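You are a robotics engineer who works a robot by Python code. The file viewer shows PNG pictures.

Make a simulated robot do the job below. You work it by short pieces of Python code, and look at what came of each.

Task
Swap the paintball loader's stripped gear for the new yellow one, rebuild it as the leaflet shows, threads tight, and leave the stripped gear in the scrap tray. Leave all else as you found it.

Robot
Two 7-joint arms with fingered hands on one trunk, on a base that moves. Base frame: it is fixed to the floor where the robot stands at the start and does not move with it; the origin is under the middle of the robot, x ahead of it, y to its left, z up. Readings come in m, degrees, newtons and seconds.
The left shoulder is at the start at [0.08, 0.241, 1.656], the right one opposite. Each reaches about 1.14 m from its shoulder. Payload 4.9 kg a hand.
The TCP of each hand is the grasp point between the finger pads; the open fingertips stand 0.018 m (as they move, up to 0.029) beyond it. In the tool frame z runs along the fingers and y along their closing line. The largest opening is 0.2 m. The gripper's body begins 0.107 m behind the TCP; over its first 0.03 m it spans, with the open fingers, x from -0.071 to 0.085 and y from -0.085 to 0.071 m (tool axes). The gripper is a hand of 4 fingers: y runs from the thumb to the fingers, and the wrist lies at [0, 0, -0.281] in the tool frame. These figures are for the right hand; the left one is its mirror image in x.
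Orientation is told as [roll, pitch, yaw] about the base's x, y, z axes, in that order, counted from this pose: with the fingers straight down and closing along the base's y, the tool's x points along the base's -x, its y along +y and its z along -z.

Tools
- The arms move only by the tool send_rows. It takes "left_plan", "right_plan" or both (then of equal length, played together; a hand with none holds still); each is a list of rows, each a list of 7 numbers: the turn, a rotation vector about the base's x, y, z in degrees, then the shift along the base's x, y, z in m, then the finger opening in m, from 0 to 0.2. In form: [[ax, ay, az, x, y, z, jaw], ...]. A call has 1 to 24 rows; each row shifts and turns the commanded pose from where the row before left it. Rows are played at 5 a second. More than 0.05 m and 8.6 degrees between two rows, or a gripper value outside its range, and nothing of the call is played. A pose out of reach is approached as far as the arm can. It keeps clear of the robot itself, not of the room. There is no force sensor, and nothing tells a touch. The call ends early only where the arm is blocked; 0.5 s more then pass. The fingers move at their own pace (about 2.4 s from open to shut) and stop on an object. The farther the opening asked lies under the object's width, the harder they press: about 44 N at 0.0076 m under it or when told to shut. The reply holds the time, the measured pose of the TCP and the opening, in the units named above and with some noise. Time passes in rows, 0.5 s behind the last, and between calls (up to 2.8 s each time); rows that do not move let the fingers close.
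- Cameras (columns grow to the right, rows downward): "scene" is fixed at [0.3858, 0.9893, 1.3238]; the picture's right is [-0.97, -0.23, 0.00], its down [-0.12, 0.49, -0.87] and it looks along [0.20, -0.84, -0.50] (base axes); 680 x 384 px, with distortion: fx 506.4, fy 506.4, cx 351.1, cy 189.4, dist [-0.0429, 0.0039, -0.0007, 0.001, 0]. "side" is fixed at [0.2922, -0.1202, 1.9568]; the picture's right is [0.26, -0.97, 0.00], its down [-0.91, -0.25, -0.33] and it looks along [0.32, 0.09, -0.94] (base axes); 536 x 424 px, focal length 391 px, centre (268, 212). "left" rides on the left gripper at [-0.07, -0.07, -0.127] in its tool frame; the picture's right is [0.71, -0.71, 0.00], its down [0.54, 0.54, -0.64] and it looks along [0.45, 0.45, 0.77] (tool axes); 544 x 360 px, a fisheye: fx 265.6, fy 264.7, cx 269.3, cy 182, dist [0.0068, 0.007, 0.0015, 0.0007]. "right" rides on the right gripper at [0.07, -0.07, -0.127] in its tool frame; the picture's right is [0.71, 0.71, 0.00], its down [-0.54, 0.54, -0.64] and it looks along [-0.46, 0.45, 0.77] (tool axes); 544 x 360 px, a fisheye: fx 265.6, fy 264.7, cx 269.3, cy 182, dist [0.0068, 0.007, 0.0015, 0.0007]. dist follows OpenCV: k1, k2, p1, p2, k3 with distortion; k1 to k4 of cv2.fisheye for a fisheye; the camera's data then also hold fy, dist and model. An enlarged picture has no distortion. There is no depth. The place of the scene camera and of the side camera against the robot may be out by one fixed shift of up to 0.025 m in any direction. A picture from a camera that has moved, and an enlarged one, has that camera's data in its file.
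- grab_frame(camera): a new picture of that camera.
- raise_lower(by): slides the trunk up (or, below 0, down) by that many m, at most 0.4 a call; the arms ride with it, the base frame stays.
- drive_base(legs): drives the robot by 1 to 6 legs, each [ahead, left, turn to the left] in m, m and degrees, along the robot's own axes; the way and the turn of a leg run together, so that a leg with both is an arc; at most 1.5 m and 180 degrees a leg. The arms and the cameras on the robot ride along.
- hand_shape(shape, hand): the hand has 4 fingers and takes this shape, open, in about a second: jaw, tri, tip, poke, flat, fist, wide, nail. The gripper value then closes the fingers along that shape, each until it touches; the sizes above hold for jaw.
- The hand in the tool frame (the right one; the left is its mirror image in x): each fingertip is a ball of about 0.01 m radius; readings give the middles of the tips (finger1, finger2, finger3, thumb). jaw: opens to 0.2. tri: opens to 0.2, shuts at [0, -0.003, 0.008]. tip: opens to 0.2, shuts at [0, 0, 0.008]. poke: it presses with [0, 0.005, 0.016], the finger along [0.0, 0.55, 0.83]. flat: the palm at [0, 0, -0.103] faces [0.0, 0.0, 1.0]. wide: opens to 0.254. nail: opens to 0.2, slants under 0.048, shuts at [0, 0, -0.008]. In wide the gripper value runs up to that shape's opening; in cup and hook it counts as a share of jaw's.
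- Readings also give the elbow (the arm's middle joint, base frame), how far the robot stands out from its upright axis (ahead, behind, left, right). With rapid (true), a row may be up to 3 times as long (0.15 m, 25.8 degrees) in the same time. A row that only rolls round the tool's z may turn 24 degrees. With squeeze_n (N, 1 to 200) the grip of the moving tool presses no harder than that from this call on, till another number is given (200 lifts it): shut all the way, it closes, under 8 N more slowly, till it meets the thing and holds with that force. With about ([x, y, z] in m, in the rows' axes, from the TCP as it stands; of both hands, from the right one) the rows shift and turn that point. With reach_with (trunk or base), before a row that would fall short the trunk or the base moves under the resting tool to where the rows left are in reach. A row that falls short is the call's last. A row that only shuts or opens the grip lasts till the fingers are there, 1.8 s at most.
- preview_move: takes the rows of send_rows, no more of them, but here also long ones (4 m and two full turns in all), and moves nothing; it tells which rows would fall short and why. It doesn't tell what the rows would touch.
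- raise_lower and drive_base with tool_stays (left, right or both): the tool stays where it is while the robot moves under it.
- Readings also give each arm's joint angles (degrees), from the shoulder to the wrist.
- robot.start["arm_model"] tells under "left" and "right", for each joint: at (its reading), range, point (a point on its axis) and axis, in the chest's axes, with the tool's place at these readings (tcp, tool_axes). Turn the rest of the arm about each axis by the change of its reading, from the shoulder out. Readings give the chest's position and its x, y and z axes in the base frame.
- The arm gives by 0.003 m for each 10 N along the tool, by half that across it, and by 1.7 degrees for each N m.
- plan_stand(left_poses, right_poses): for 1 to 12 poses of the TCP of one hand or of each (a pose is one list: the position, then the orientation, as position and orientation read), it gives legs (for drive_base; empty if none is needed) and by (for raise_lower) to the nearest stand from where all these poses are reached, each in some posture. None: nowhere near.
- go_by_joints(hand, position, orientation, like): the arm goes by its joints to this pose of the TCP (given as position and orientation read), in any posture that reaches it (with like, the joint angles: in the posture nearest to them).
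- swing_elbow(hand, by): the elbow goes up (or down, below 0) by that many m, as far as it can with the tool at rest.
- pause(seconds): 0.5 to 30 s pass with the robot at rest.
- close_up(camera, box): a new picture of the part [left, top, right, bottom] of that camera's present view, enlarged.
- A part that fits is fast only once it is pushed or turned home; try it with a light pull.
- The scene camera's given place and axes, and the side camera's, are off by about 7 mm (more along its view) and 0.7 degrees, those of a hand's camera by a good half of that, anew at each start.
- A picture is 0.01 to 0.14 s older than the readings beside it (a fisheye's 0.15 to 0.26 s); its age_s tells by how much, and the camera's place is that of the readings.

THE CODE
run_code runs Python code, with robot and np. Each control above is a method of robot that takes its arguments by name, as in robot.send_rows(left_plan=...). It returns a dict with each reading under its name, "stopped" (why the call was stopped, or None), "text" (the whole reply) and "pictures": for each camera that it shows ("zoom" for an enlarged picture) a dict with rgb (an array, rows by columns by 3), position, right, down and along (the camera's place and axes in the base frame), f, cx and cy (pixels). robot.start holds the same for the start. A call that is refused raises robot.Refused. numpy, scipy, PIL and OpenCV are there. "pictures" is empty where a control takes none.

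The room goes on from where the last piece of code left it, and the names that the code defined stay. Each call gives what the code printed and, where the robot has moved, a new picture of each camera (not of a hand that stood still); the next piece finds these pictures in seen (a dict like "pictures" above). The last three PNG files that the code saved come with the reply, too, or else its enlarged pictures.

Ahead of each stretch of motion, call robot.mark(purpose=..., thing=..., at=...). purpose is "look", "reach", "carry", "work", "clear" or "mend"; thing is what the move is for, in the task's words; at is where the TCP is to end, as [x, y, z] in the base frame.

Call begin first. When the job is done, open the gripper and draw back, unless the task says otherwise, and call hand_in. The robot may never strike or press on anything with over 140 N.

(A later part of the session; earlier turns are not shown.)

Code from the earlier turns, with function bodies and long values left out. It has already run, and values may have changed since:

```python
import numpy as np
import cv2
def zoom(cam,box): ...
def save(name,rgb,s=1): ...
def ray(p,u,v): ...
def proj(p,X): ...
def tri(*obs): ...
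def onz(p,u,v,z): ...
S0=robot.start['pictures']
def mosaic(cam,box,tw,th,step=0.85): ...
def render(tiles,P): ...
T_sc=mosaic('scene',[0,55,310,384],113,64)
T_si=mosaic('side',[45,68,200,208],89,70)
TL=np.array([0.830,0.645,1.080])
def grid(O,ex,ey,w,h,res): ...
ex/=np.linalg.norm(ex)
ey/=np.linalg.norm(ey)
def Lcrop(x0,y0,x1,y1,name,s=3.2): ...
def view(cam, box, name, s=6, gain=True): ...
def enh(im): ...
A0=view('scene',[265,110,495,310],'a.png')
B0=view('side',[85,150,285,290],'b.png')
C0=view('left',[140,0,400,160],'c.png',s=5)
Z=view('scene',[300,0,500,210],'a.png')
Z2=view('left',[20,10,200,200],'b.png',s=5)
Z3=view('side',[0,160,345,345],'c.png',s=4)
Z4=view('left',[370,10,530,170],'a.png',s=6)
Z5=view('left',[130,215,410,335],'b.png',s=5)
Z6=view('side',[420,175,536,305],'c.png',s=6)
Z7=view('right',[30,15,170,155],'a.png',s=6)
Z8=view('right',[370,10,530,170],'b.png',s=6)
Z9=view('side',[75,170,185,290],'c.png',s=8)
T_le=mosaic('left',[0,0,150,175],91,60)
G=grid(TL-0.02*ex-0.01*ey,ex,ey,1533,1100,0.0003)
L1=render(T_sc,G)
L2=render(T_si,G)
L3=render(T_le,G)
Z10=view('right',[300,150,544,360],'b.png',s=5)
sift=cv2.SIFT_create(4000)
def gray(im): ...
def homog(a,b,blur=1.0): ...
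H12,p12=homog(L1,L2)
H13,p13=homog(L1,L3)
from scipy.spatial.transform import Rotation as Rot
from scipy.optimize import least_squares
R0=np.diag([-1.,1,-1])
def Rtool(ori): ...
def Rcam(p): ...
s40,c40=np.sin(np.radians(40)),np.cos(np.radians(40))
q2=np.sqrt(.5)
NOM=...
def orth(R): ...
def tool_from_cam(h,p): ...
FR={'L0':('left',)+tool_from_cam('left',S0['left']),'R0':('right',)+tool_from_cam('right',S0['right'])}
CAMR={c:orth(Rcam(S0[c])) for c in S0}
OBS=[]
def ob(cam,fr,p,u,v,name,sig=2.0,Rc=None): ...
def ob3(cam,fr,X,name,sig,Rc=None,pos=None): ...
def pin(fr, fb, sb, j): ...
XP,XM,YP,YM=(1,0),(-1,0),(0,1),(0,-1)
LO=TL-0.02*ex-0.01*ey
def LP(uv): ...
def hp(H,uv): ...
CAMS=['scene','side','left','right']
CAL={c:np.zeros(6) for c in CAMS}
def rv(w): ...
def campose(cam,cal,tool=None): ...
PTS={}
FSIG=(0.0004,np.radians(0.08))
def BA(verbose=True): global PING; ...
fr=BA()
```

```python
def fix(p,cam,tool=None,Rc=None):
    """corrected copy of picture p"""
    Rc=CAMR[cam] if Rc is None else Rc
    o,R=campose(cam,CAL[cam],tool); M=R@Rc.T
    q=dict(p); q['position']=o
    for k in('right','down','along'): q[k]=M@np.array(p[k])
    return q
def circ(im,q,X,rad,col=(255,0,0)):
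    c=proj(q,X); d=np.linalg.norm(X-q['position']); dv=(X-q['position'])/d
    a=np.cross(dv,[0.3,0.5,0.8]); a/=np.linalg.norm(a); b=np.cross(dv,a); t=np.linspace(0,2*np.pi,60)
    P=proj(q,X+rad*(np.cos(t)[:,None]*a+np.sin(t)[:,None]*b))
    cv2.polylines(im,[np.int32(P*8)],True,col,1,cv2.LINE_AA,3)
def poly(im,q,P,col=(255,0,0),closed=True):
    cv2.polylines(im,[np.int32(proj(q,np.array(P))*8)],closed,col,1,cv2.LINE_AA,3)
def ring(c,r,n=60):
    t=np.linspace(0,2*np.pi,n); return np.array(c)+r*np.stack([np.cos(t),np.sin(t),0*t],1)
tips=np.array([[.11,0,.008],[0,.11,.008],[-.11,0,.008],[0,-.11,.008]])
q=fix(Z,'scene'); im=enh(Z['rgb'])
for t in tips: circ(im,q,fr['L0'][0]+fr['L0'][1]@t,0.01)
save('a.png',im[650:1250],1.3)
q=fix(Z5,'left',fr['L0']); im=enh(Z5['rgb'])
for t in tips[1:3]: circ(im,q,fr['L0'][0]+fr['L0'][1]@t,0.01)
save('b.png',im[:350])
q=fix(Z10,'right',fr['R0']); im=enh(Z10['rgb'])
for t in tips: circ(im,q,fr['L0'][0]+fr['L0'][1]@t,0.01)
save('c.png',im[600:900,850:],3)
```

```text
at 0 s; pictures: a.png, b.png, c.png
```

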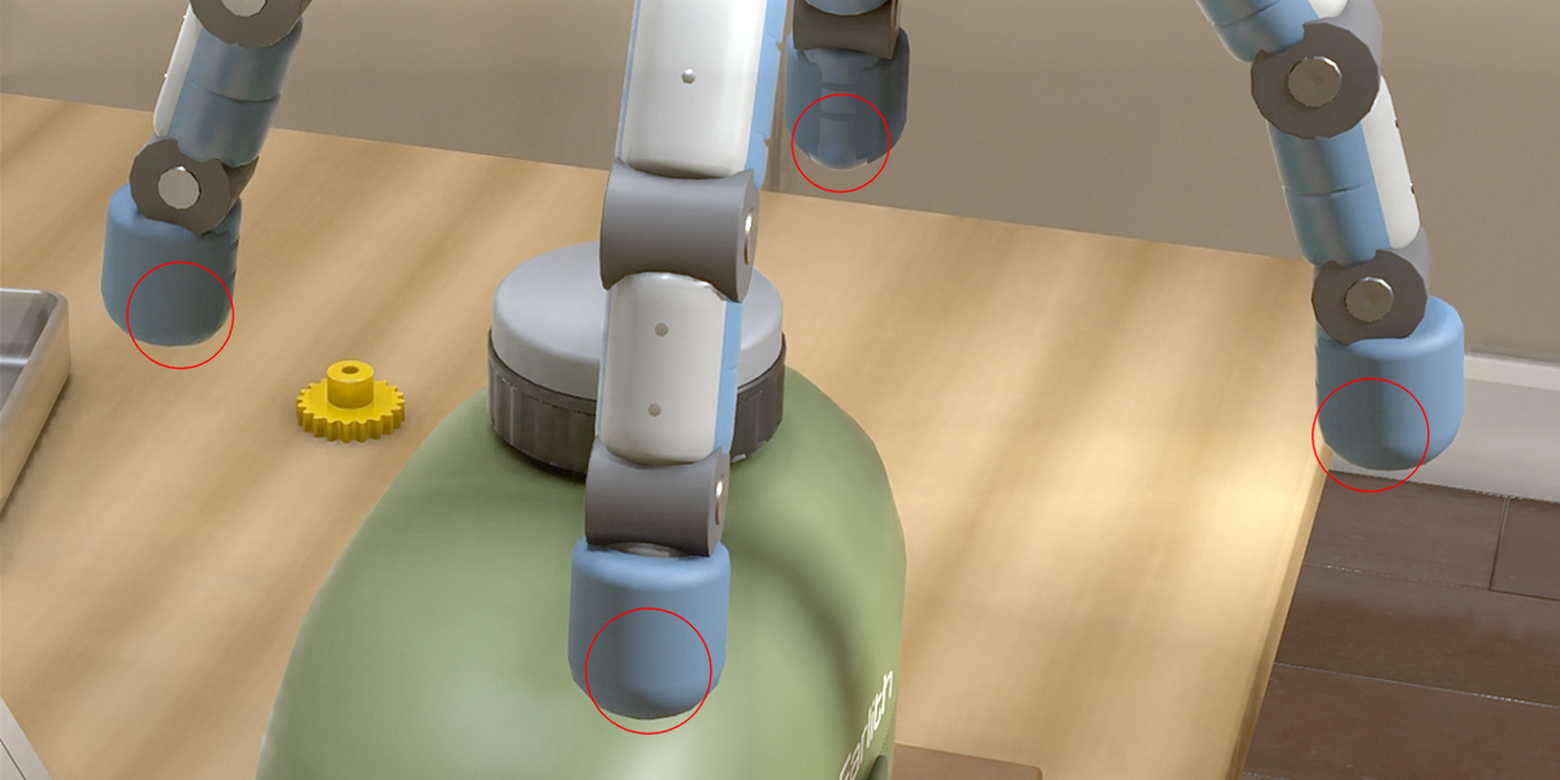

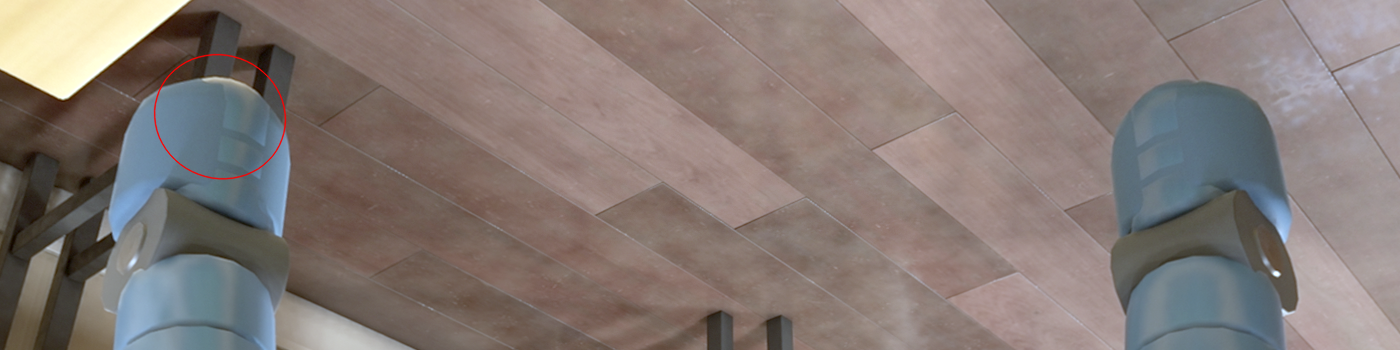

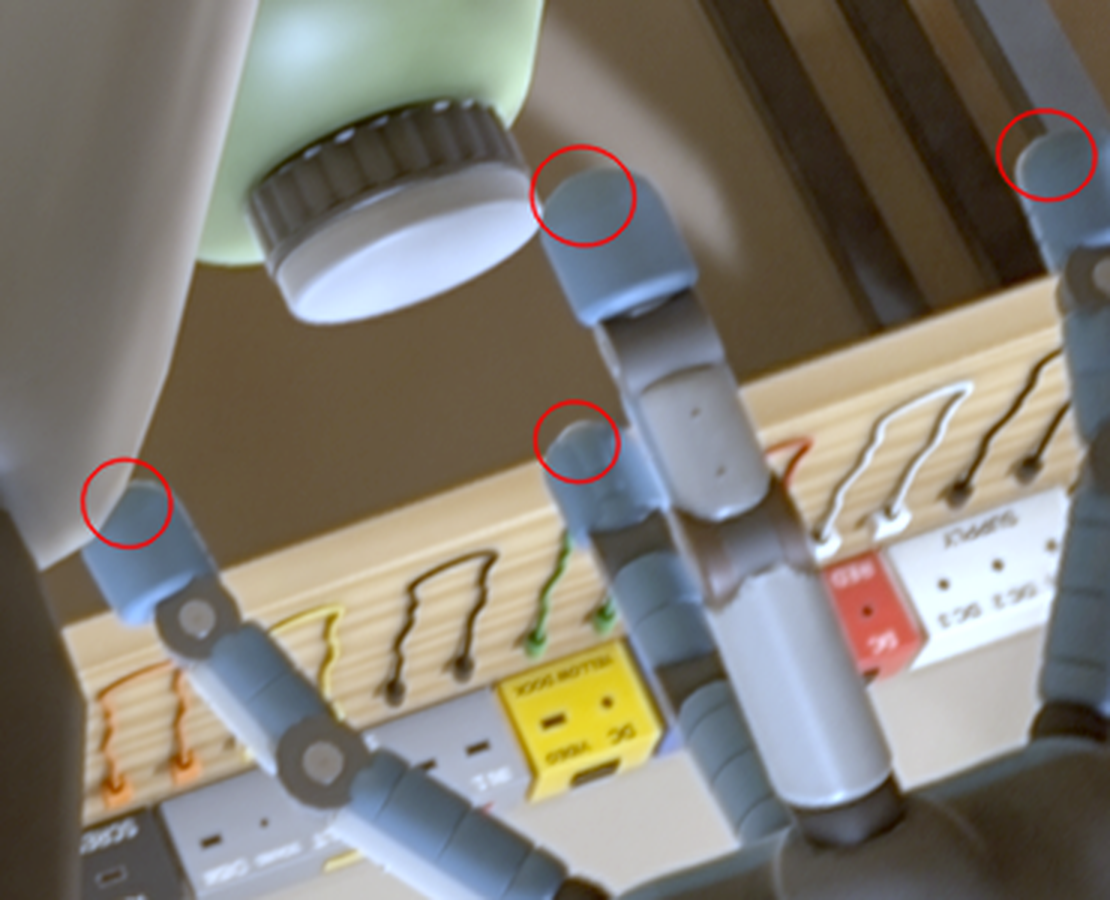

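```python
import inspect
ZD=-0.0188
def BA(verbose=True):
    global PING
    names=sorted({o[3] for o in OBS if isinstance(o[3],str)}); frs=list(FR)
    for n in names:
        if n not in PTS:
            A=np.zeros((3,3)); b=np.zeros(3)
            for cam,fr,d,nn,sg in OBS:
                if nn==n:
                    o,R=campose(cam,CAL[cam],FR[fr][1:] if fr else None); dd=R@d; M=np.eye(3)-np.outer(dd,dd); A+=M; b+=M@o
            PTS[n]=np.linalg.solve(A+1e-9*np.eye(3),b)
    x0=np.concatenate([np.concatenate([CAL[c] for c in CAMS]),PING,np.zeros(6*len(frs))]+[PTS[n] for n in names])
    def unpack(x):
        cal={c:x[6*i:6*i+6] for i,c in enumerate(CAMS)}; g=x[24:31]
        fr={}
        for i,f in enumerate(frs):
            e=x[31+6*i:37+6*i]; fr[f]=(FR[f][1]+e[:3],rv(e[3:])@FR[f][2])
        k=31+6*len(frs); pts={n:x[k+3*i:k+3*i+3] for i,n in enumerate(names)}
        return cal,g,fr,pts
    def res(x):
        cal,g,fr,pts=unpack(x); out=[]; cp={}
        for cam,f,d,n,sg in OBS:
            if (cam,f) not in cp: cp[cam,f]=campose(cam,cal[cam],fr[f] if f else None)
            o,R=cp[cam,f]
            if isinstance(n,str): X=pts[n]
            else:
                _,ff,fd,sd,j=n; r_,w_,z_={'d':g[:3],'m':g[3:6],'t':(g[3],g[6],g[5])}[j]
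                X=fr[ff][0]+fr[ff][1]@np.array([fd[0]*r_+sd[0]*w_,fd[1]*r_+sd[1]*w_,z_])
            e=R.T@(X-o); e/=np.linalg.norm(e); out.append((e-d)/sg)
        for c in CAMS:
            s=(0.012,np.radians(0.7)) if c in('scene','side') else (0.005,np.radians(0.4))
            out.append(cal[c][:3]/s[0]); out.append(cal[c][3:]/s[1])
        for i in range(len(frs)):
            e=x[31+6*i:37+6*i]; out.append(e[:3]/FSIG[0]); out.append(e[3:]/FSIG[1])
        out.append([(g[2]-ZD)/0.0003])
        return np.concatenate(out)
    s=least_squares(res,x0,loss='soft_l1',f_scale=2,x_scale=0.001)
    cal,g,fr,pts=unpack(s.x); CAL.update(cal); PTS.update(pts); PING=g
    cov=np.linalg.pinv(s.jac.T@s.jac); sd=np.sqrt(np.diag(cov))
    for i,c in enumerate(CAMS): print(c,cal[c][:3]*1000,np.degrees(cal[c][3:]),'sd',sd[6*i:6*i+3]*1000)
    print('pin geometry',g)
    rr=np.linalg.norm(res(s.x)[:3*len(OBS)].reshape(-1,3),axis=1); print('rms',np.sqrt((rr**2).mean()))
    for o,e in zip(OBS,rr):
        if e>2.5: print('  ',o[0],o[1],o[3],round(e,1))
    if verbose:
        for n in names:
            if not n.startswith('leaf'): print(n,pts[n])
    return fr
fr=BA()
qA=fix(A0,'scene'); qB=fix(B0,'side'); qC=fix(C0,'left',fr['L0']); qR=fix(Z10,'right',fr['R0'])
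def fitcirc(obs,c0,r0,fixz=None,fixr=None):
    """obs: list of (q,[(u,v),...]) points on a level circle"""
    rays=[ray(q,u,v) for q,pts in obs for u,v in pts]
    def res(x):
        z=x[2] if fixz is None else fixz; r=x[3] if fixr is None else fixr
        out=[]
        for o,d in rays:
            P=o+d*(z-o[2])/d[2]; e=P[:2]-x[:2]; n=np.append(e/np.linalg.norm(e),0)
            t=np.array([-n[1],n[0],0]); m=np.cross(t,d); m/=np.linalg.norm(m)
            out.append((np.linalg.norm(e)-r)*abs(m@n))
        return np.array(out+[1e-3*(x[2]-c0[2]),1e-3*(x[3]-r0)])
    s=least_squares(res,list(c0)+[r0],x_scale=0.001); x=s.x.copy()
    if fixz is not None: x[2]=fixz
    if fixr is not None: x[3]=fixr
    return x,round(float(np.sqrt((s.fun**2).mean())),5)
print(fitcirc([(qA,[(589,228),(610,195),(660,178),(811,232),(795,203)]),(qB,[(376,398),(340,408),(320,432),(420,412),(441,455),(432,490)]),(qC,[(550,270),(600,405),(800,498),(980,425),(1054,250),(1000,85),(640,50)])],[0.52,0.27,0.975],0.03))
yaw=np.degrees(np.arctan2(*(PTS['c++']-PTS['c-+'])[[1,0]])); print(yaw, np.degrees(np.arctan2(*(PTS['c-+']-PTS['c--'])[[1,0]]))-90, (PTS['c++']+PTS['c--'])/2)
```

```text
scene [  8.857  -12.7914  -2.6076] [-0.1125 -0.25    0.1585] sd [1.3978 1.5638 1.9   ]
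side [ 4.8343 -0.2936 10.9581] [ 0.2917 -0.1153  0.1259] sd [2.5027 2.9328 1.2485]
left [2.712  3.1289 6.2139] [-0.0866 -0.0321 -0.0045] sd [0.381  0.3139 0.4816]
right [0.936  2.7138 3.5535] [-0.0338 -0.0908  0.1979] sd [0.4213 0.2785 0.5207]
pin geometry [ 0.1064  0.0101 -0.0188  0.0926  0.011  -0.058   0.0114]
rms 0.7038201588808457
c++ [0.6034 0.4149 0.8277]
c-+ [0.4558 0.4272 0.828 ]
c-- [0.4343 0.1803 0.828 ]
gear0 [0.6386 0.0299 0.8374]
screw1 [0.4736 0.4065 0.83  ]
t+- [ 0.8617 -0.1761  0.8217]
t-+ [0.4407 0.7084 0.8206]
(array([0.517 , 0.2722, 0.9819, 0.0292]), 0.00053)
-4.757248524719963 -4.96681927786112 [0.5189 0.2976 0.8279]
at 0 s; pictures: none, as the robot has not moved
```

```python
YAW=-4.87
LC=np.array([0.5189,0.2976,0])
EU=np.array([np.sin(np.radians(YAW)),-np.cos(np.radians(YAW)),0])  # loader front (lid end)
EV=np.array([np.cos(np.radians(YAW)),np.sin(np.radians(YAW)),0])   # away from robot
def W(u,v,z): return LC+u*EU+v*EV+np.array([0,0,z])
def UV(X): return np.array([(X-LC)@EU,(X-LC)@EV,X[2]])
print(EU,EV,UV(np.array([0.517,0.2722,0.98])))
def supe(a,b,z,n=2.6,N=120):
    t=np.linspace(0,2*np.pi,N); c,s=np.cos(t),np.sin(t)
    return np.array([W(a*np.sign(x)*abs(x)**(2/n),b*np.sign(y)*abs(y)**(2/n),z) for x,y in zip(c,s)])
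im=enh(A0['rgb'])
for z,r_,col in[(0.982,0.029,(255,0,0)),(0.973,0.030,(0,255,0)),(0.958,0.030,(0,0,255))]: poly(im,qA,ring([0.517,0.2722,z],r_),col)
poly(im,qA,supe(0.10,0.056,0.885),(255,0,0))
save('a.png',im[130:950,350:1000],1.6)
im=enh(Z10['rgb'])
for z,r_,col in[(0.982,0.029,(255,0,0)),(0.973,0.030,(0,255,0)),(0.958,0.030,(0,0,255))]: poly(im,qR,ring([0.517,0.2722,z],r_),col)
poly(im,qR,supe(0.10,0.056,0.885),(255,0,0))
save('b.png',im[420:740,870:1100],3)
im=enh(B0['rgb']); poly(im,qB,supe(0.10,0.056,0.885),(255,0,0)); save('c.png',im[300:780,100:720],2)
```

```text
[-0.0849 -0.9964  0.    ] [ 0.9964 -0.0849  0.    ] [0.0255 0.0003 0.98  ]
at 0 s; pictures: a.png, b.png, c.png
```

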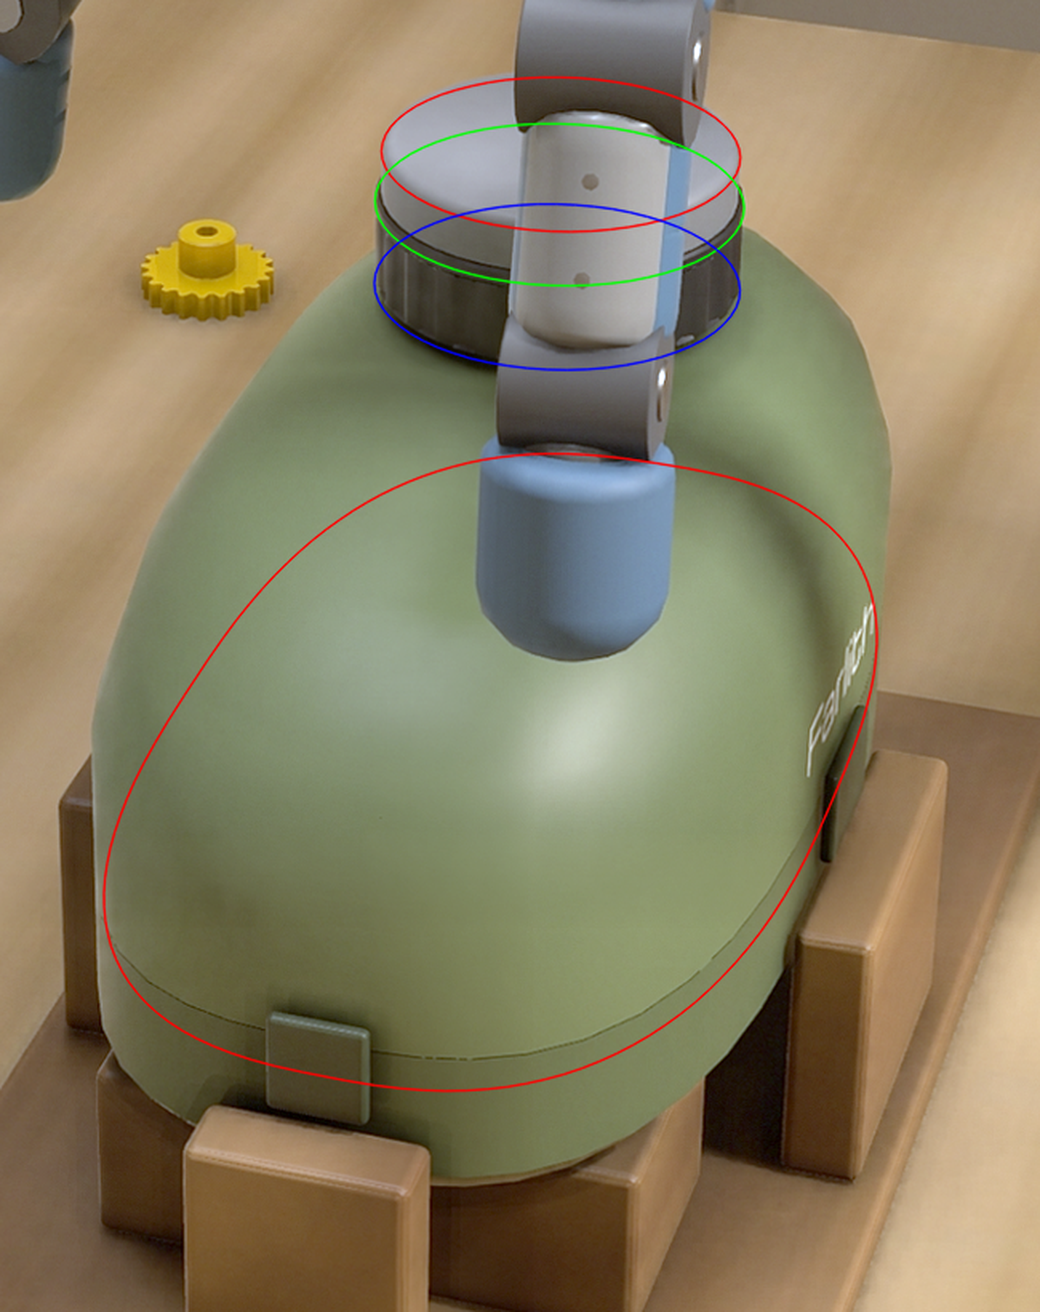

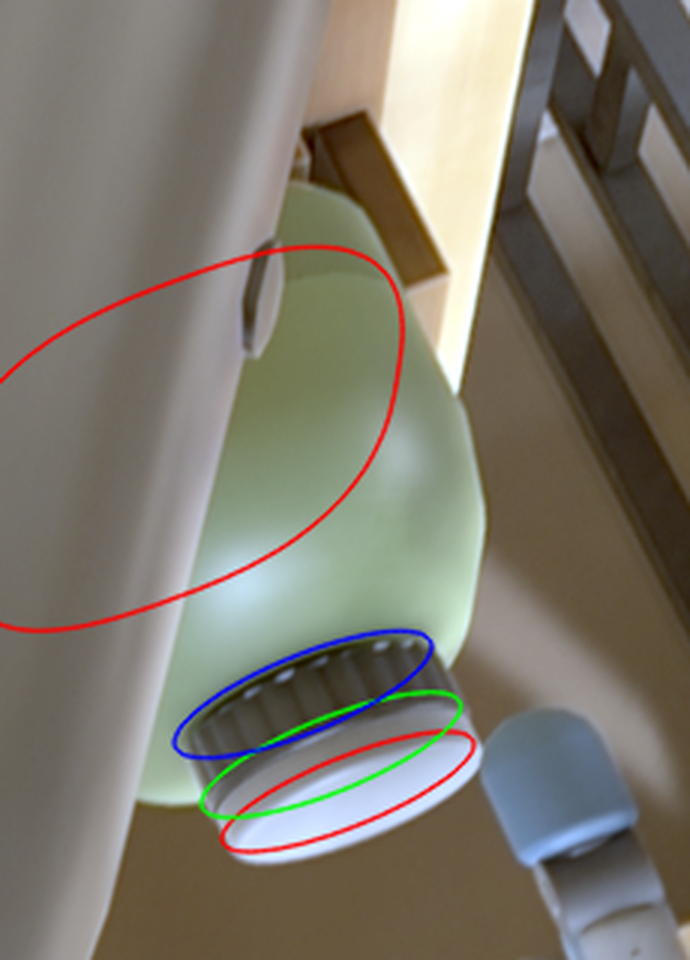

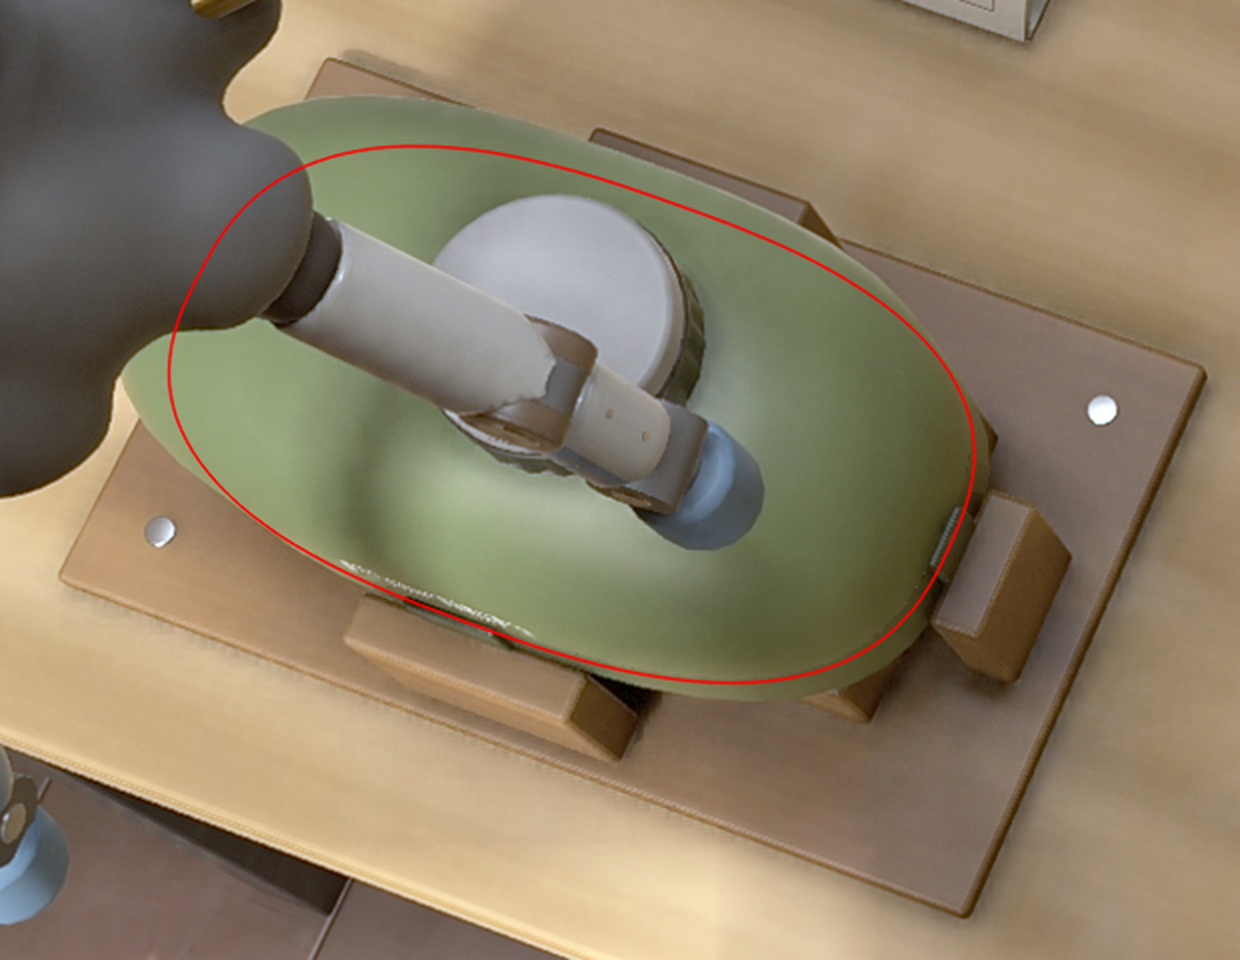

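```python
CMD={h:dict(p=np.array(robot.start[h+'_position']),R=Rtool(robot.start[h+'_orientation']),g=0.2) for h in('left','right')}
CMD['left']['p']=np.array([0.4849,0.3293,1.0100]); CMD['left']['R']=Rtool([0.08,0.05,0.05])
LOG=[]; LAST={}
def Ry(yaw,roll=0,pitch=0): return Rtool([roll,pitch,yaw])
def ori(R): return Rot.from_matrix(R@R0).as_euler('xyz',degrees=True)
def show(r,h='left'):
    print('t',r['time_s'],'stop',r['stopped'],'pos',r[h+'_position'],'ori',r[h+'_orientation'],'open',r[h+'_opening'],'| cmd',CMD[h]['p'],ori(CMD[h]['R']).round(1),'d(mm)',((np.array(r[h+'_position'])-CMD[h]['p'])*1000).round(1))
def play(poses,h='left',**kw):
    """poses: list of (p,R,g) absolute"""
    rows=[]; p,R=CMD[h]['p'].copy(),CMD[h]['R'].copy()
    for P,Q,g in poses:
        rows.append([float(x) for x in list(np.degrees(Rot.from_matrix(Q@R.T).as_rotvec()))+list(P-p)+[g]]); p,R=np.array(P,float),Q
    for i in range(0,len(rows),24):
        r=robot.send_rows(**{h+'_plan':rows[i:i+24]},**kw)
        P,Q,g=poses[min(i+24,len(rows))-1]; CMD[h].update(p=np.array(P,float),R=Q,g=g)
        LAST.update(r); LOG.append((h,dict(CMD[h]),{k:v for k,v in r.items() if k!='pictures'}))
        if r['stopped']: print('STOPPED',r['stopped'],r['text']); break
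    show(r,h); return r
def path(wps,h='left',R=None,g=None,v=0.035,w=8.0,round_=0.03,n=None,span=(0,1),gspan=(0,1),v0=None,v1=None,acc=0.012):
    """smooth path through waypoints; turn to R over span, opening to g over gspan (shares of the rows)"""
    P=[CMD[h]['p']]+[np.array(x,float) for x in wps]; pts=[P[0]]
    for i in range(1,len(P)-1):
        a,b=P[i-1]-P[i],P[i+1]-P[i]; k=min(round_,np.linalg.norm(a)*0.5,np.linalg.norm(b)*0.5)
        A,B=P[i]+a/np.linalg.norm(a)*k,P[i]+b/np.linalg.norm(b)*k
        for t in np.linspace(0,1,12): pts.append((1-t)**2*A+2*t*(1-t)*P[i]+t*t*B)
    pts.append(P[-1]); pts=np.array(pts); s=np.r_[0,np.cumsum(np.linalg.norm(np.diff(pts,axis=0),axis=1))]; L=max(s[-1],1e-9)
    v0=0.008 if v0 is None else v0; v1=0.005 if v1 is None else v1
    ss=np.linspace(0,L,400); vv=np.minimum(v,np.minimum(np.sqrt(v0**2+2*acc*ss),np.sqrt(v1**2+2*acc*(L-ss))))
    tt=np.r_[0,np.cumsum(np.diff(ss)/(0.5*(vv[1:]+vv[:-1])))]
    Ra=CMD[h]['R']; Rb=Ra if R is None else R; wv=Rot.from_matrix(Rb@Ra.T).as_rotvec()
    N=max(int(np.ceil(tt[-1])),int(np.ceil(np.degrees(np.linalg.norm(wv))/w/(span[1]-span[0])-1e-6)),n or 1)
    g0=CMD[h]['g']; g=g0 if g is None else g; out=[]
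    for i in range(1,N+1):
        si=np.interp(i/N*tt[-1],tt,ss); p=np.array([np.interp(si,s,pts[:,k]) for k in range(3)])
        f=np.clip((i/N-span[0])/(span[1]-span[0]),0,1); fg=np.clip((i/N-gspan[0])/(gspan[1]-gspan[0]),0,1)
        out.append((p,rv(wv*f)@Ra,float(g0+(g-g0)*fg)))
    return out
def go(wps,h='left',kw={},**k): return play(path(wps,h,**k),h,**kw)
RING=np.array([0.517,0.2722,0])
robot.mark(purpose='reach',thing='top shell, by its collar',at=[0.517,0.272,0.974])
r=go([RING+[0,0,1.014]],R=Ry(YAW-45),g=0.085,n=8)
print(r['text'])
p=robot.grab_frame(camera='left')['pictures']['left']; t,R=tool_from_cam('left',p); print(t,ori(R))
```

```text
t 2.1 stop None pos [0.5174, 0.2726, 1.0141] ori [0.0, 0.0, -50.0] open 0.0916 | cmd [0.517  0.2722 1.014 ] [  0.    0.  -49.9] d(mm) [0.4 0.4 0.1]
time_s: 2.1
left_position: [0.5174, 0.2726, 1.0141]
left_orientation: [0.0, 0.0, -50.0]
left_opening: 0.0916
left_shape: jaw
left_fingertips: [[-0.0541, 0.0, 0.0082], [-0.0008, 0.0539, 0.0073], [0.0546, 0.0004, 0.008], [0.001, -0.059, 0.0098]]
left_joint angles: [5.4, -1.6, -0.9, 109.6, 0.1, -107.8, 35.5]
left_elbow: [0.1101, 0.2426, 1.2072]
right_position: [0.6623, -0.543, 1.091]
right_orientation: [0.1, 0.1, 0.0]
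right_opening: 0.1998
right_shape: jaw
right_fingertips: [[0.1093, 0.0002, 0.0082], [0.0004, 0.1089, 0.0081], [-0.1092, -0.0004, 0.0093], [0.0003, -0.11, 0.0083]]
right_joint angles: [64.0, 40.9, -61.3, 80.7, 35.8, -100.7, -92.2]
right_elbow: [0.2471, -0.499, 1.3305]
left joints allow a turn about the tool's z of: [200.0, -130.0]
trunk travel left (down, up): [-0.674, 0.166]
robot x, y, heading: [-0.0003, -0.0005, -0.1]
stands out: [0.783, 0.3, 0.356, 0.663]
chest position: [0.0058, -0.0021, 1.6558]
chest axes: [[1.0, 0.0, -0.0034], [0.0, 1.0, 0.0014], [0.0034, -0.0014, 1.0]]
[0.5165 0.2742 1.0138] [ -0.0486  -0.0974 -49.9921]
at 2 s; pictures: scene, left, side
```

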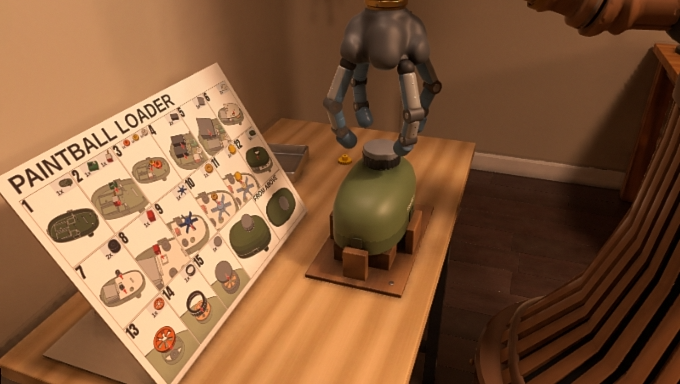

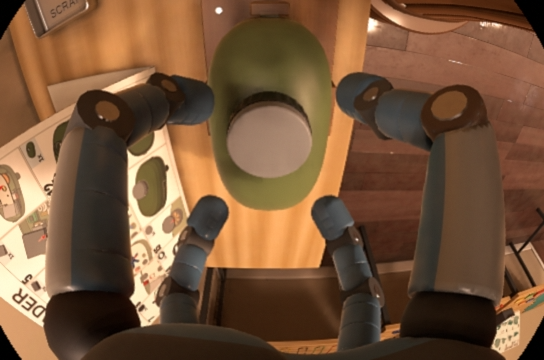

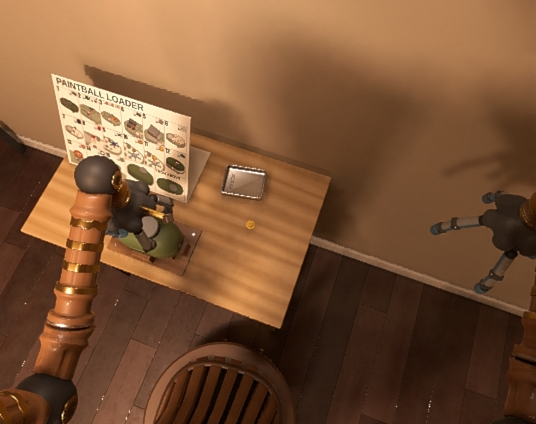

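```python
def toolnow(h='left'):
    p=0.5*(np.array(LAST[h+'_position'])+CMD[h]['p']); R=orth(Rtool(LAST[h+'_orientation'])+CMD[h]['R'])
    return p,R
def cview(cam,box,name=None,s=6,tool=None):
    q=view(cam,box,name,s)
    if cam in('scene','side'): out=fix(q,cam)
    else:
        Rc=orth(Rcam(robot.grab_frame(camera=cam)['pictures'][cam])); out=fix(q,cam,tool or toolnow(cam),Rc); out['Rc']=Rc
    out['raw']=q; return out
V1=cview('left',[150,0,400,250],'a.png',s=5)
V2=cview('scene',[300,20,460,200],'b.png',s=6)
T_le1=mosaic('left',[0,60,200,340],91,60); P1=robot.grab_frame(camera='left')['pictures']['left']
L4=render(T_le1,G); H14,p14=homog(L1,L4); save('c.png',L4,0.6)
```

```text
858 443 [0.4311 0.439 ] [75.8136 45.4795] [1430.4259 1011.6168]
at 2 s; pictures: a.png, b.png, c.png
```

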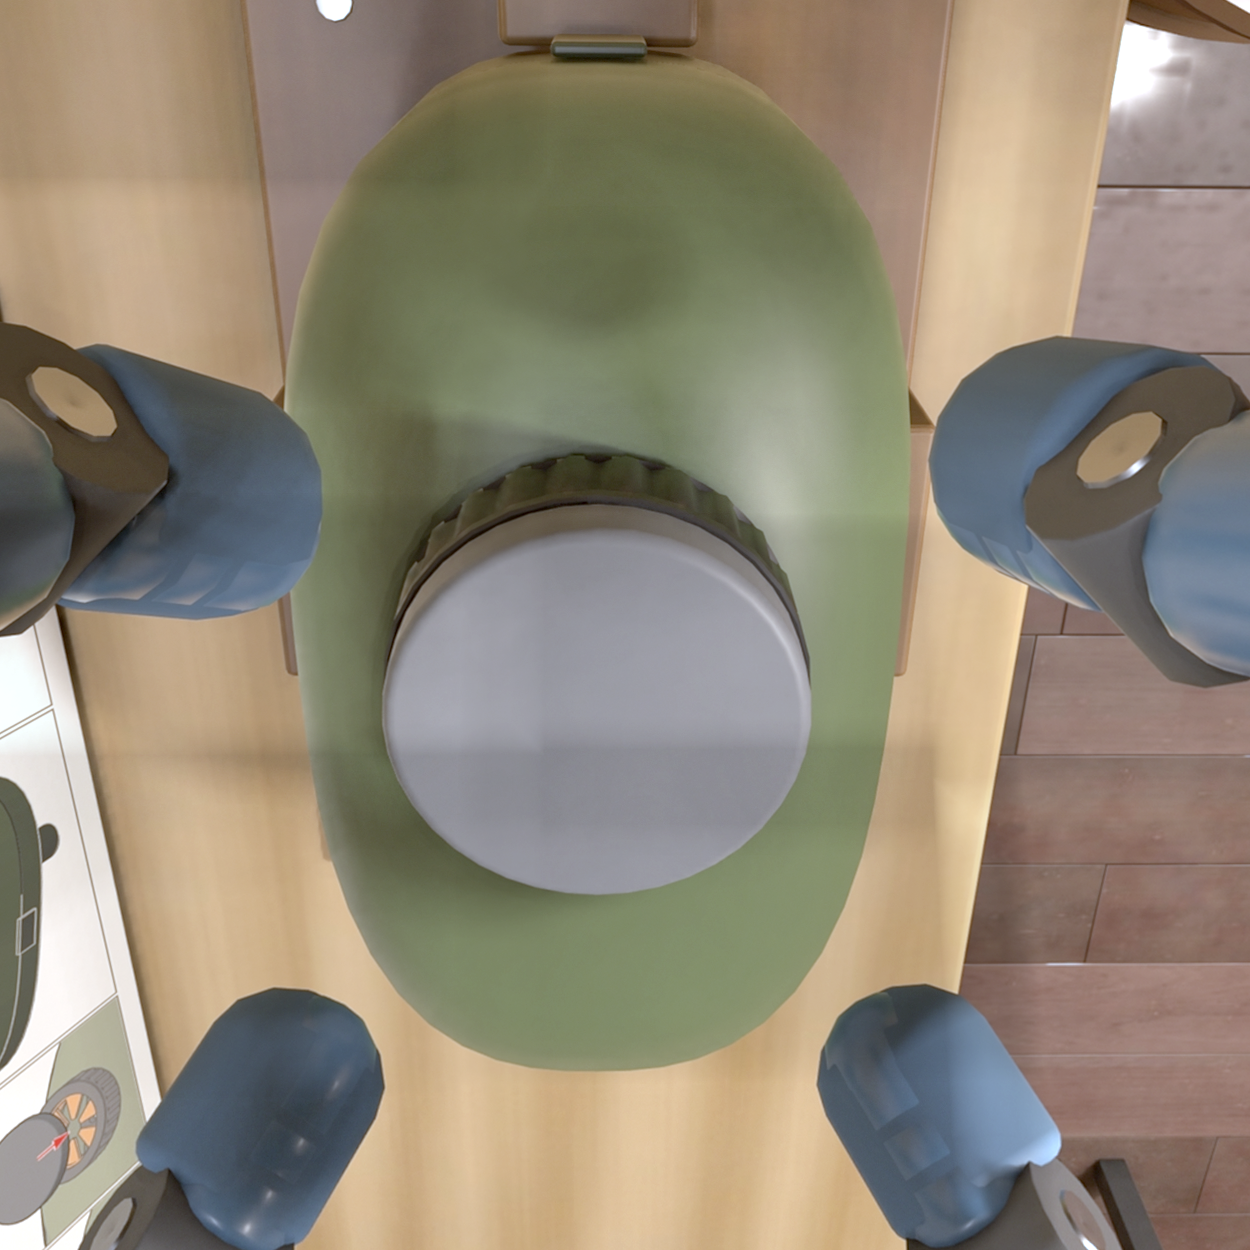

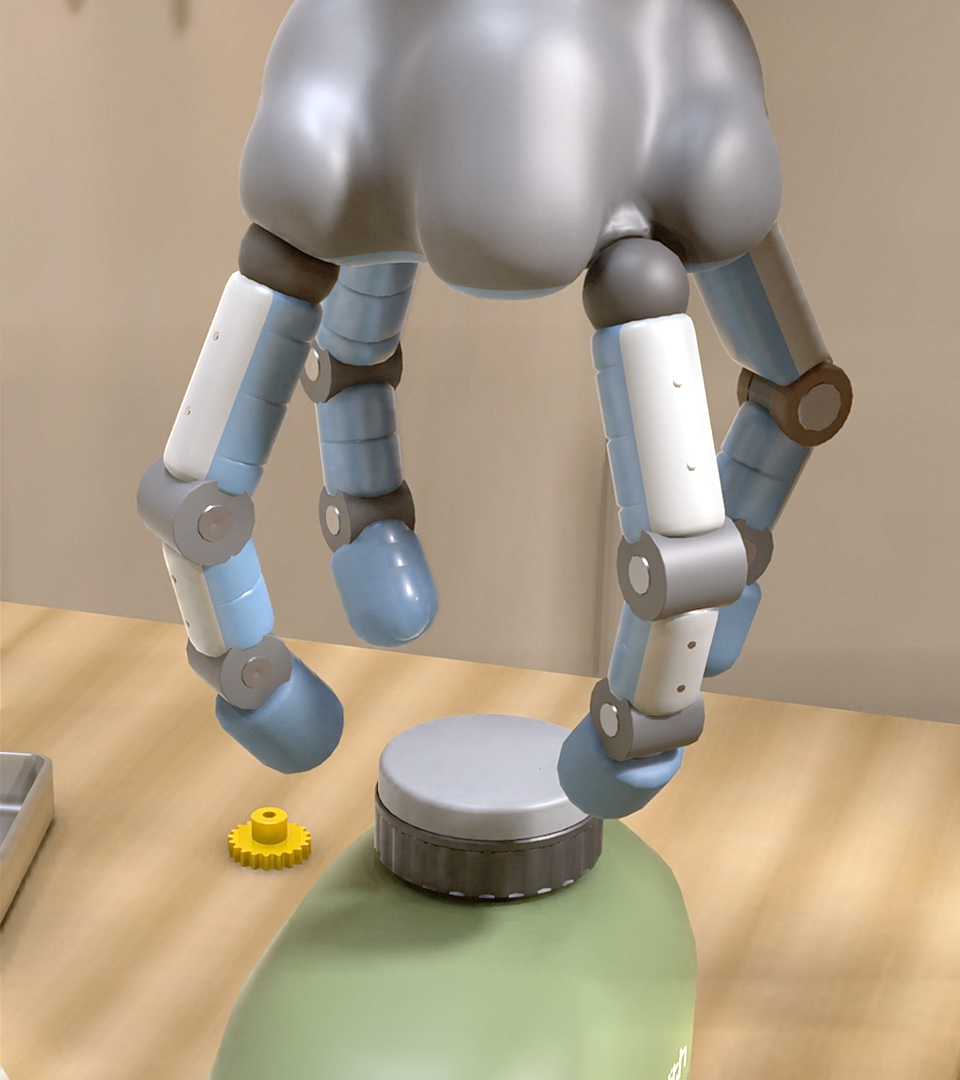

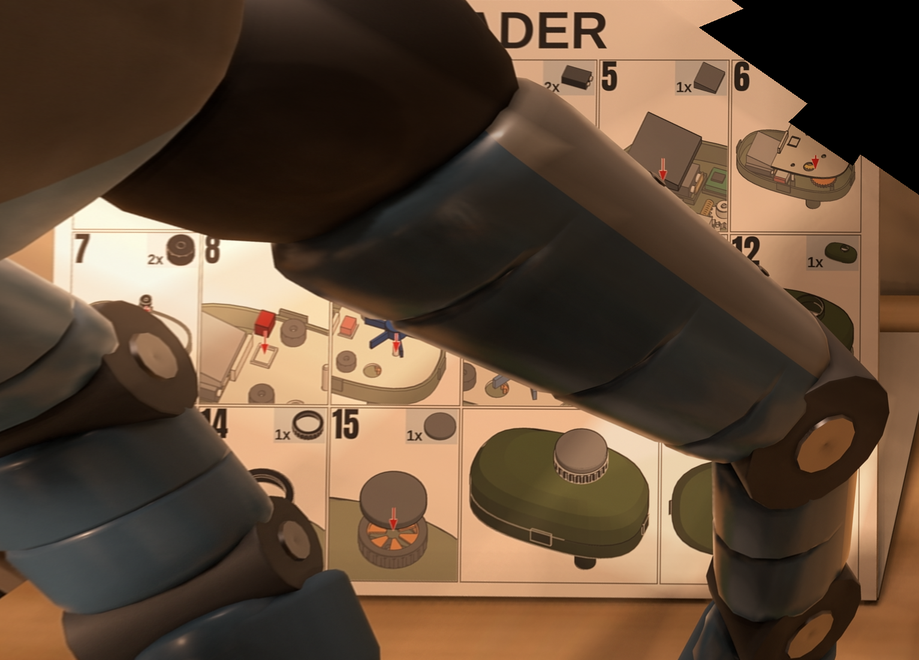

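```python
FR['L0']=('left',np.array([0.4849,0.3292,1.0098]),Rtool([0.08,0.07,0.07]))
FR['R0']=('right',np.array([0.6623,-0.5431,1.0908]),Rtool([0.09,0.1,0.0]))
FR['L1']=('left',)+toolnow()
Rc1=orth(Rcam(P1))
for i,uv in enumerate([(100,130),(750,130),(1400,130),(100,600),(750,600),(1300,650),(100,980),(800,900),(1300,900)]):
    if i in(2,3,4,5,7,8): ob3('left','L1',LP(hp(H14,uv)),'leaf%d'%i,0.0004,Rc1,P1['position'])
ob('left','L1',V1['raw'],334,3,'screw2',3,Rc1); ob('side',None,B0,651,505,'screw2')
fr=BA()
V1=fix(V1['raw'],'left',fr['L1'],Rc1); qA=fix(A0,'scene'); qB=fix(B0,'side'); qC=fix(C0,'left',fr['L0']); V2=fix(V2['raw'],'scene')
print(fr['L1'][0],fr['L0'][0])
print(fitcirc([(V2,[(379,765),(400,735),(440,719),(490,714),(540,722)]),(qB,[(376,398),(340,408),(320,432),(420,412)]),(qC,[(550,270),(600,405),(800,498),(980,425),(1054,250)]),(V1,[(384,715),(430,820),(500,872),(598,894),(700,871),(770,815),(811,720)])],[0.52,0.27,0.975],0.03))
im=enh(V2['rgb'])
for t in LAST['left_fingertips']: circ(im,V2,fr['L1'][0]+fr['L1'][1]@np.array(t),0.01)
save('a.png',im[450:950,150:850],2)
im=enh(V1['rgb'])
for t in LAST['left_fingertips']: circ(im,V1,fr['L1'][0]+fr['L1'][1]@np.array(t),0.01)
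save('b.png',im)
```

```text
scene [ 10.0816 -11.4667  -4.2276] [-0.0102 -0.1524  0.0883] sd [1.2722 1.3798 1.563 ]
side [ 6.2312  0.3584 12.1085] [ 0.1861 -0.0538  0.1391] sd [2.1307 2.294  1.1885]
left [2.3175 3.0585 6.058 ] [-0.1318  0.0567  0.0572] sd [0.3116 0.2892 0.4752]
right [1.0207 2.4457 3.3713] [-0.0407 -0.0338  0.2286] sd [0.4104 0.2713 0.5177]
pin geometry [ 0.1066  0.0101 -0.0188  0.0928  0.0111 -0.0581  0.0115]
rms 0.687125487531158
c++ [0.6037 0.4143 0.8265]
c-+ [0.4559 0.4268 0.827 ]
c-- [0.4343 0.1795 0.8273]
gear0 [0.6386 0.029  0.837 ]
screw1 [0.4737 0.4061 0.829 ]
screw2 [0.5649 0.188  0.8279]
t+- [ 0.862  -0.1781  0.821 ]
t-+ [0.4409 0.7081 0.8195]
[0.517  0.2724 1.0139] [0.485  0.3292 1.0099]
(array([0.5171, 0.2722, 0.9825, 0.0287]), 0.00038)
at 2 s; pictures: a.png, b.png
```

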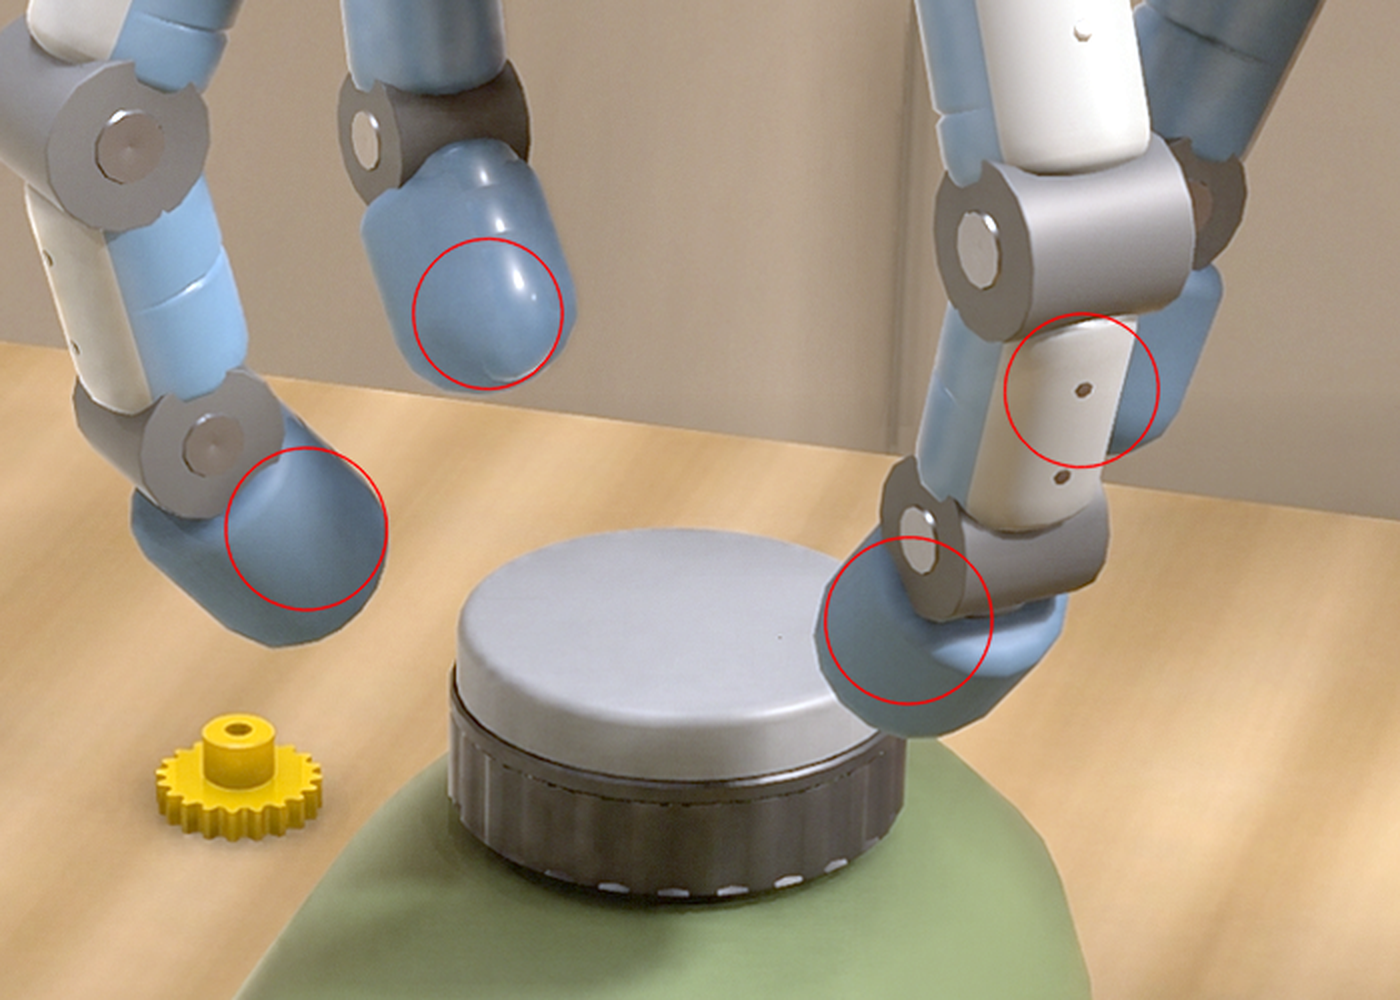

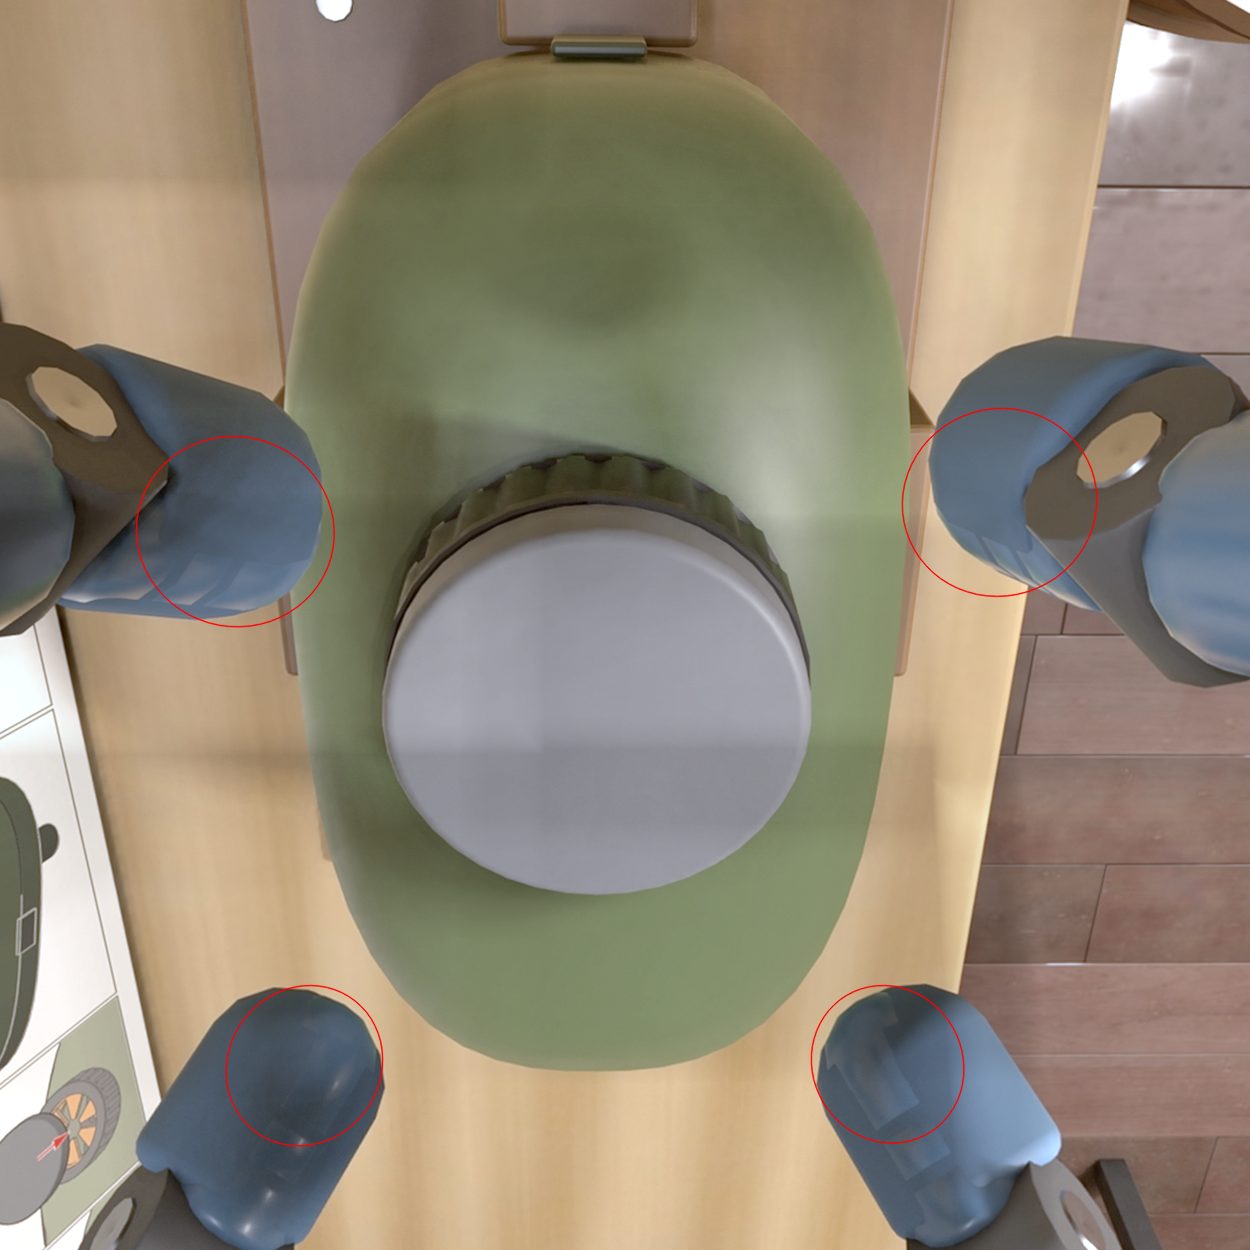

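```python
def grip(g,n=None,h='left',extra=1):
    kw={} if n is None else dict(squeeze_n=n)
    r=play([(CMD[h]['p'],CMD[h]['R'],g)]*(1+extra),h,**kw); print(r[h+'_fingertips']); return r
r=go([RING+[0,0,0.976]],g=0.078,v=0.015)
print(r['left_fingertips'])
r=grip(0.0,30)
V2=cview('scene',[300,110,460,300],'a.png',s=6)
V1=cview('left',[150,0,400,250],'b.png',s=4)
```

```text
t 3.9 stop None pos [0.5166, 0.2737, 0.9769] ori [0.0, -0.2, -50.0] open 0.0793 | cmd [0.517  0.2722 0.976 ] [  0.    0.  -49.9] d(mm) [-0.4  1.5  0.9]
[[-0.0489, 0.001, 0.008], [0.0, 0.0495, 0.0075], [0.0486, 0.0003, 0.0081], [0.0002, -0.0502, 0.0084]]
t 6.4 stop None pos [0.5163, 0.2742, 0.9748] ori [0.0, -0.2, -50.0] open 0.0545 | cmd [0.517  0.2722 0.976 ] [  0.    0.  -49.9] d(mm) [-0.7  2.  -1.2]
[[-0.0368, 0.0002, 0.0065], [0.0004, 0.037, 0.0067], [0.034, -0.0003, 0.0064], [-0.0001, -0.0346, 0.0075]]
at 6 s; pictures: scene, left, side, a.png, b.png
```

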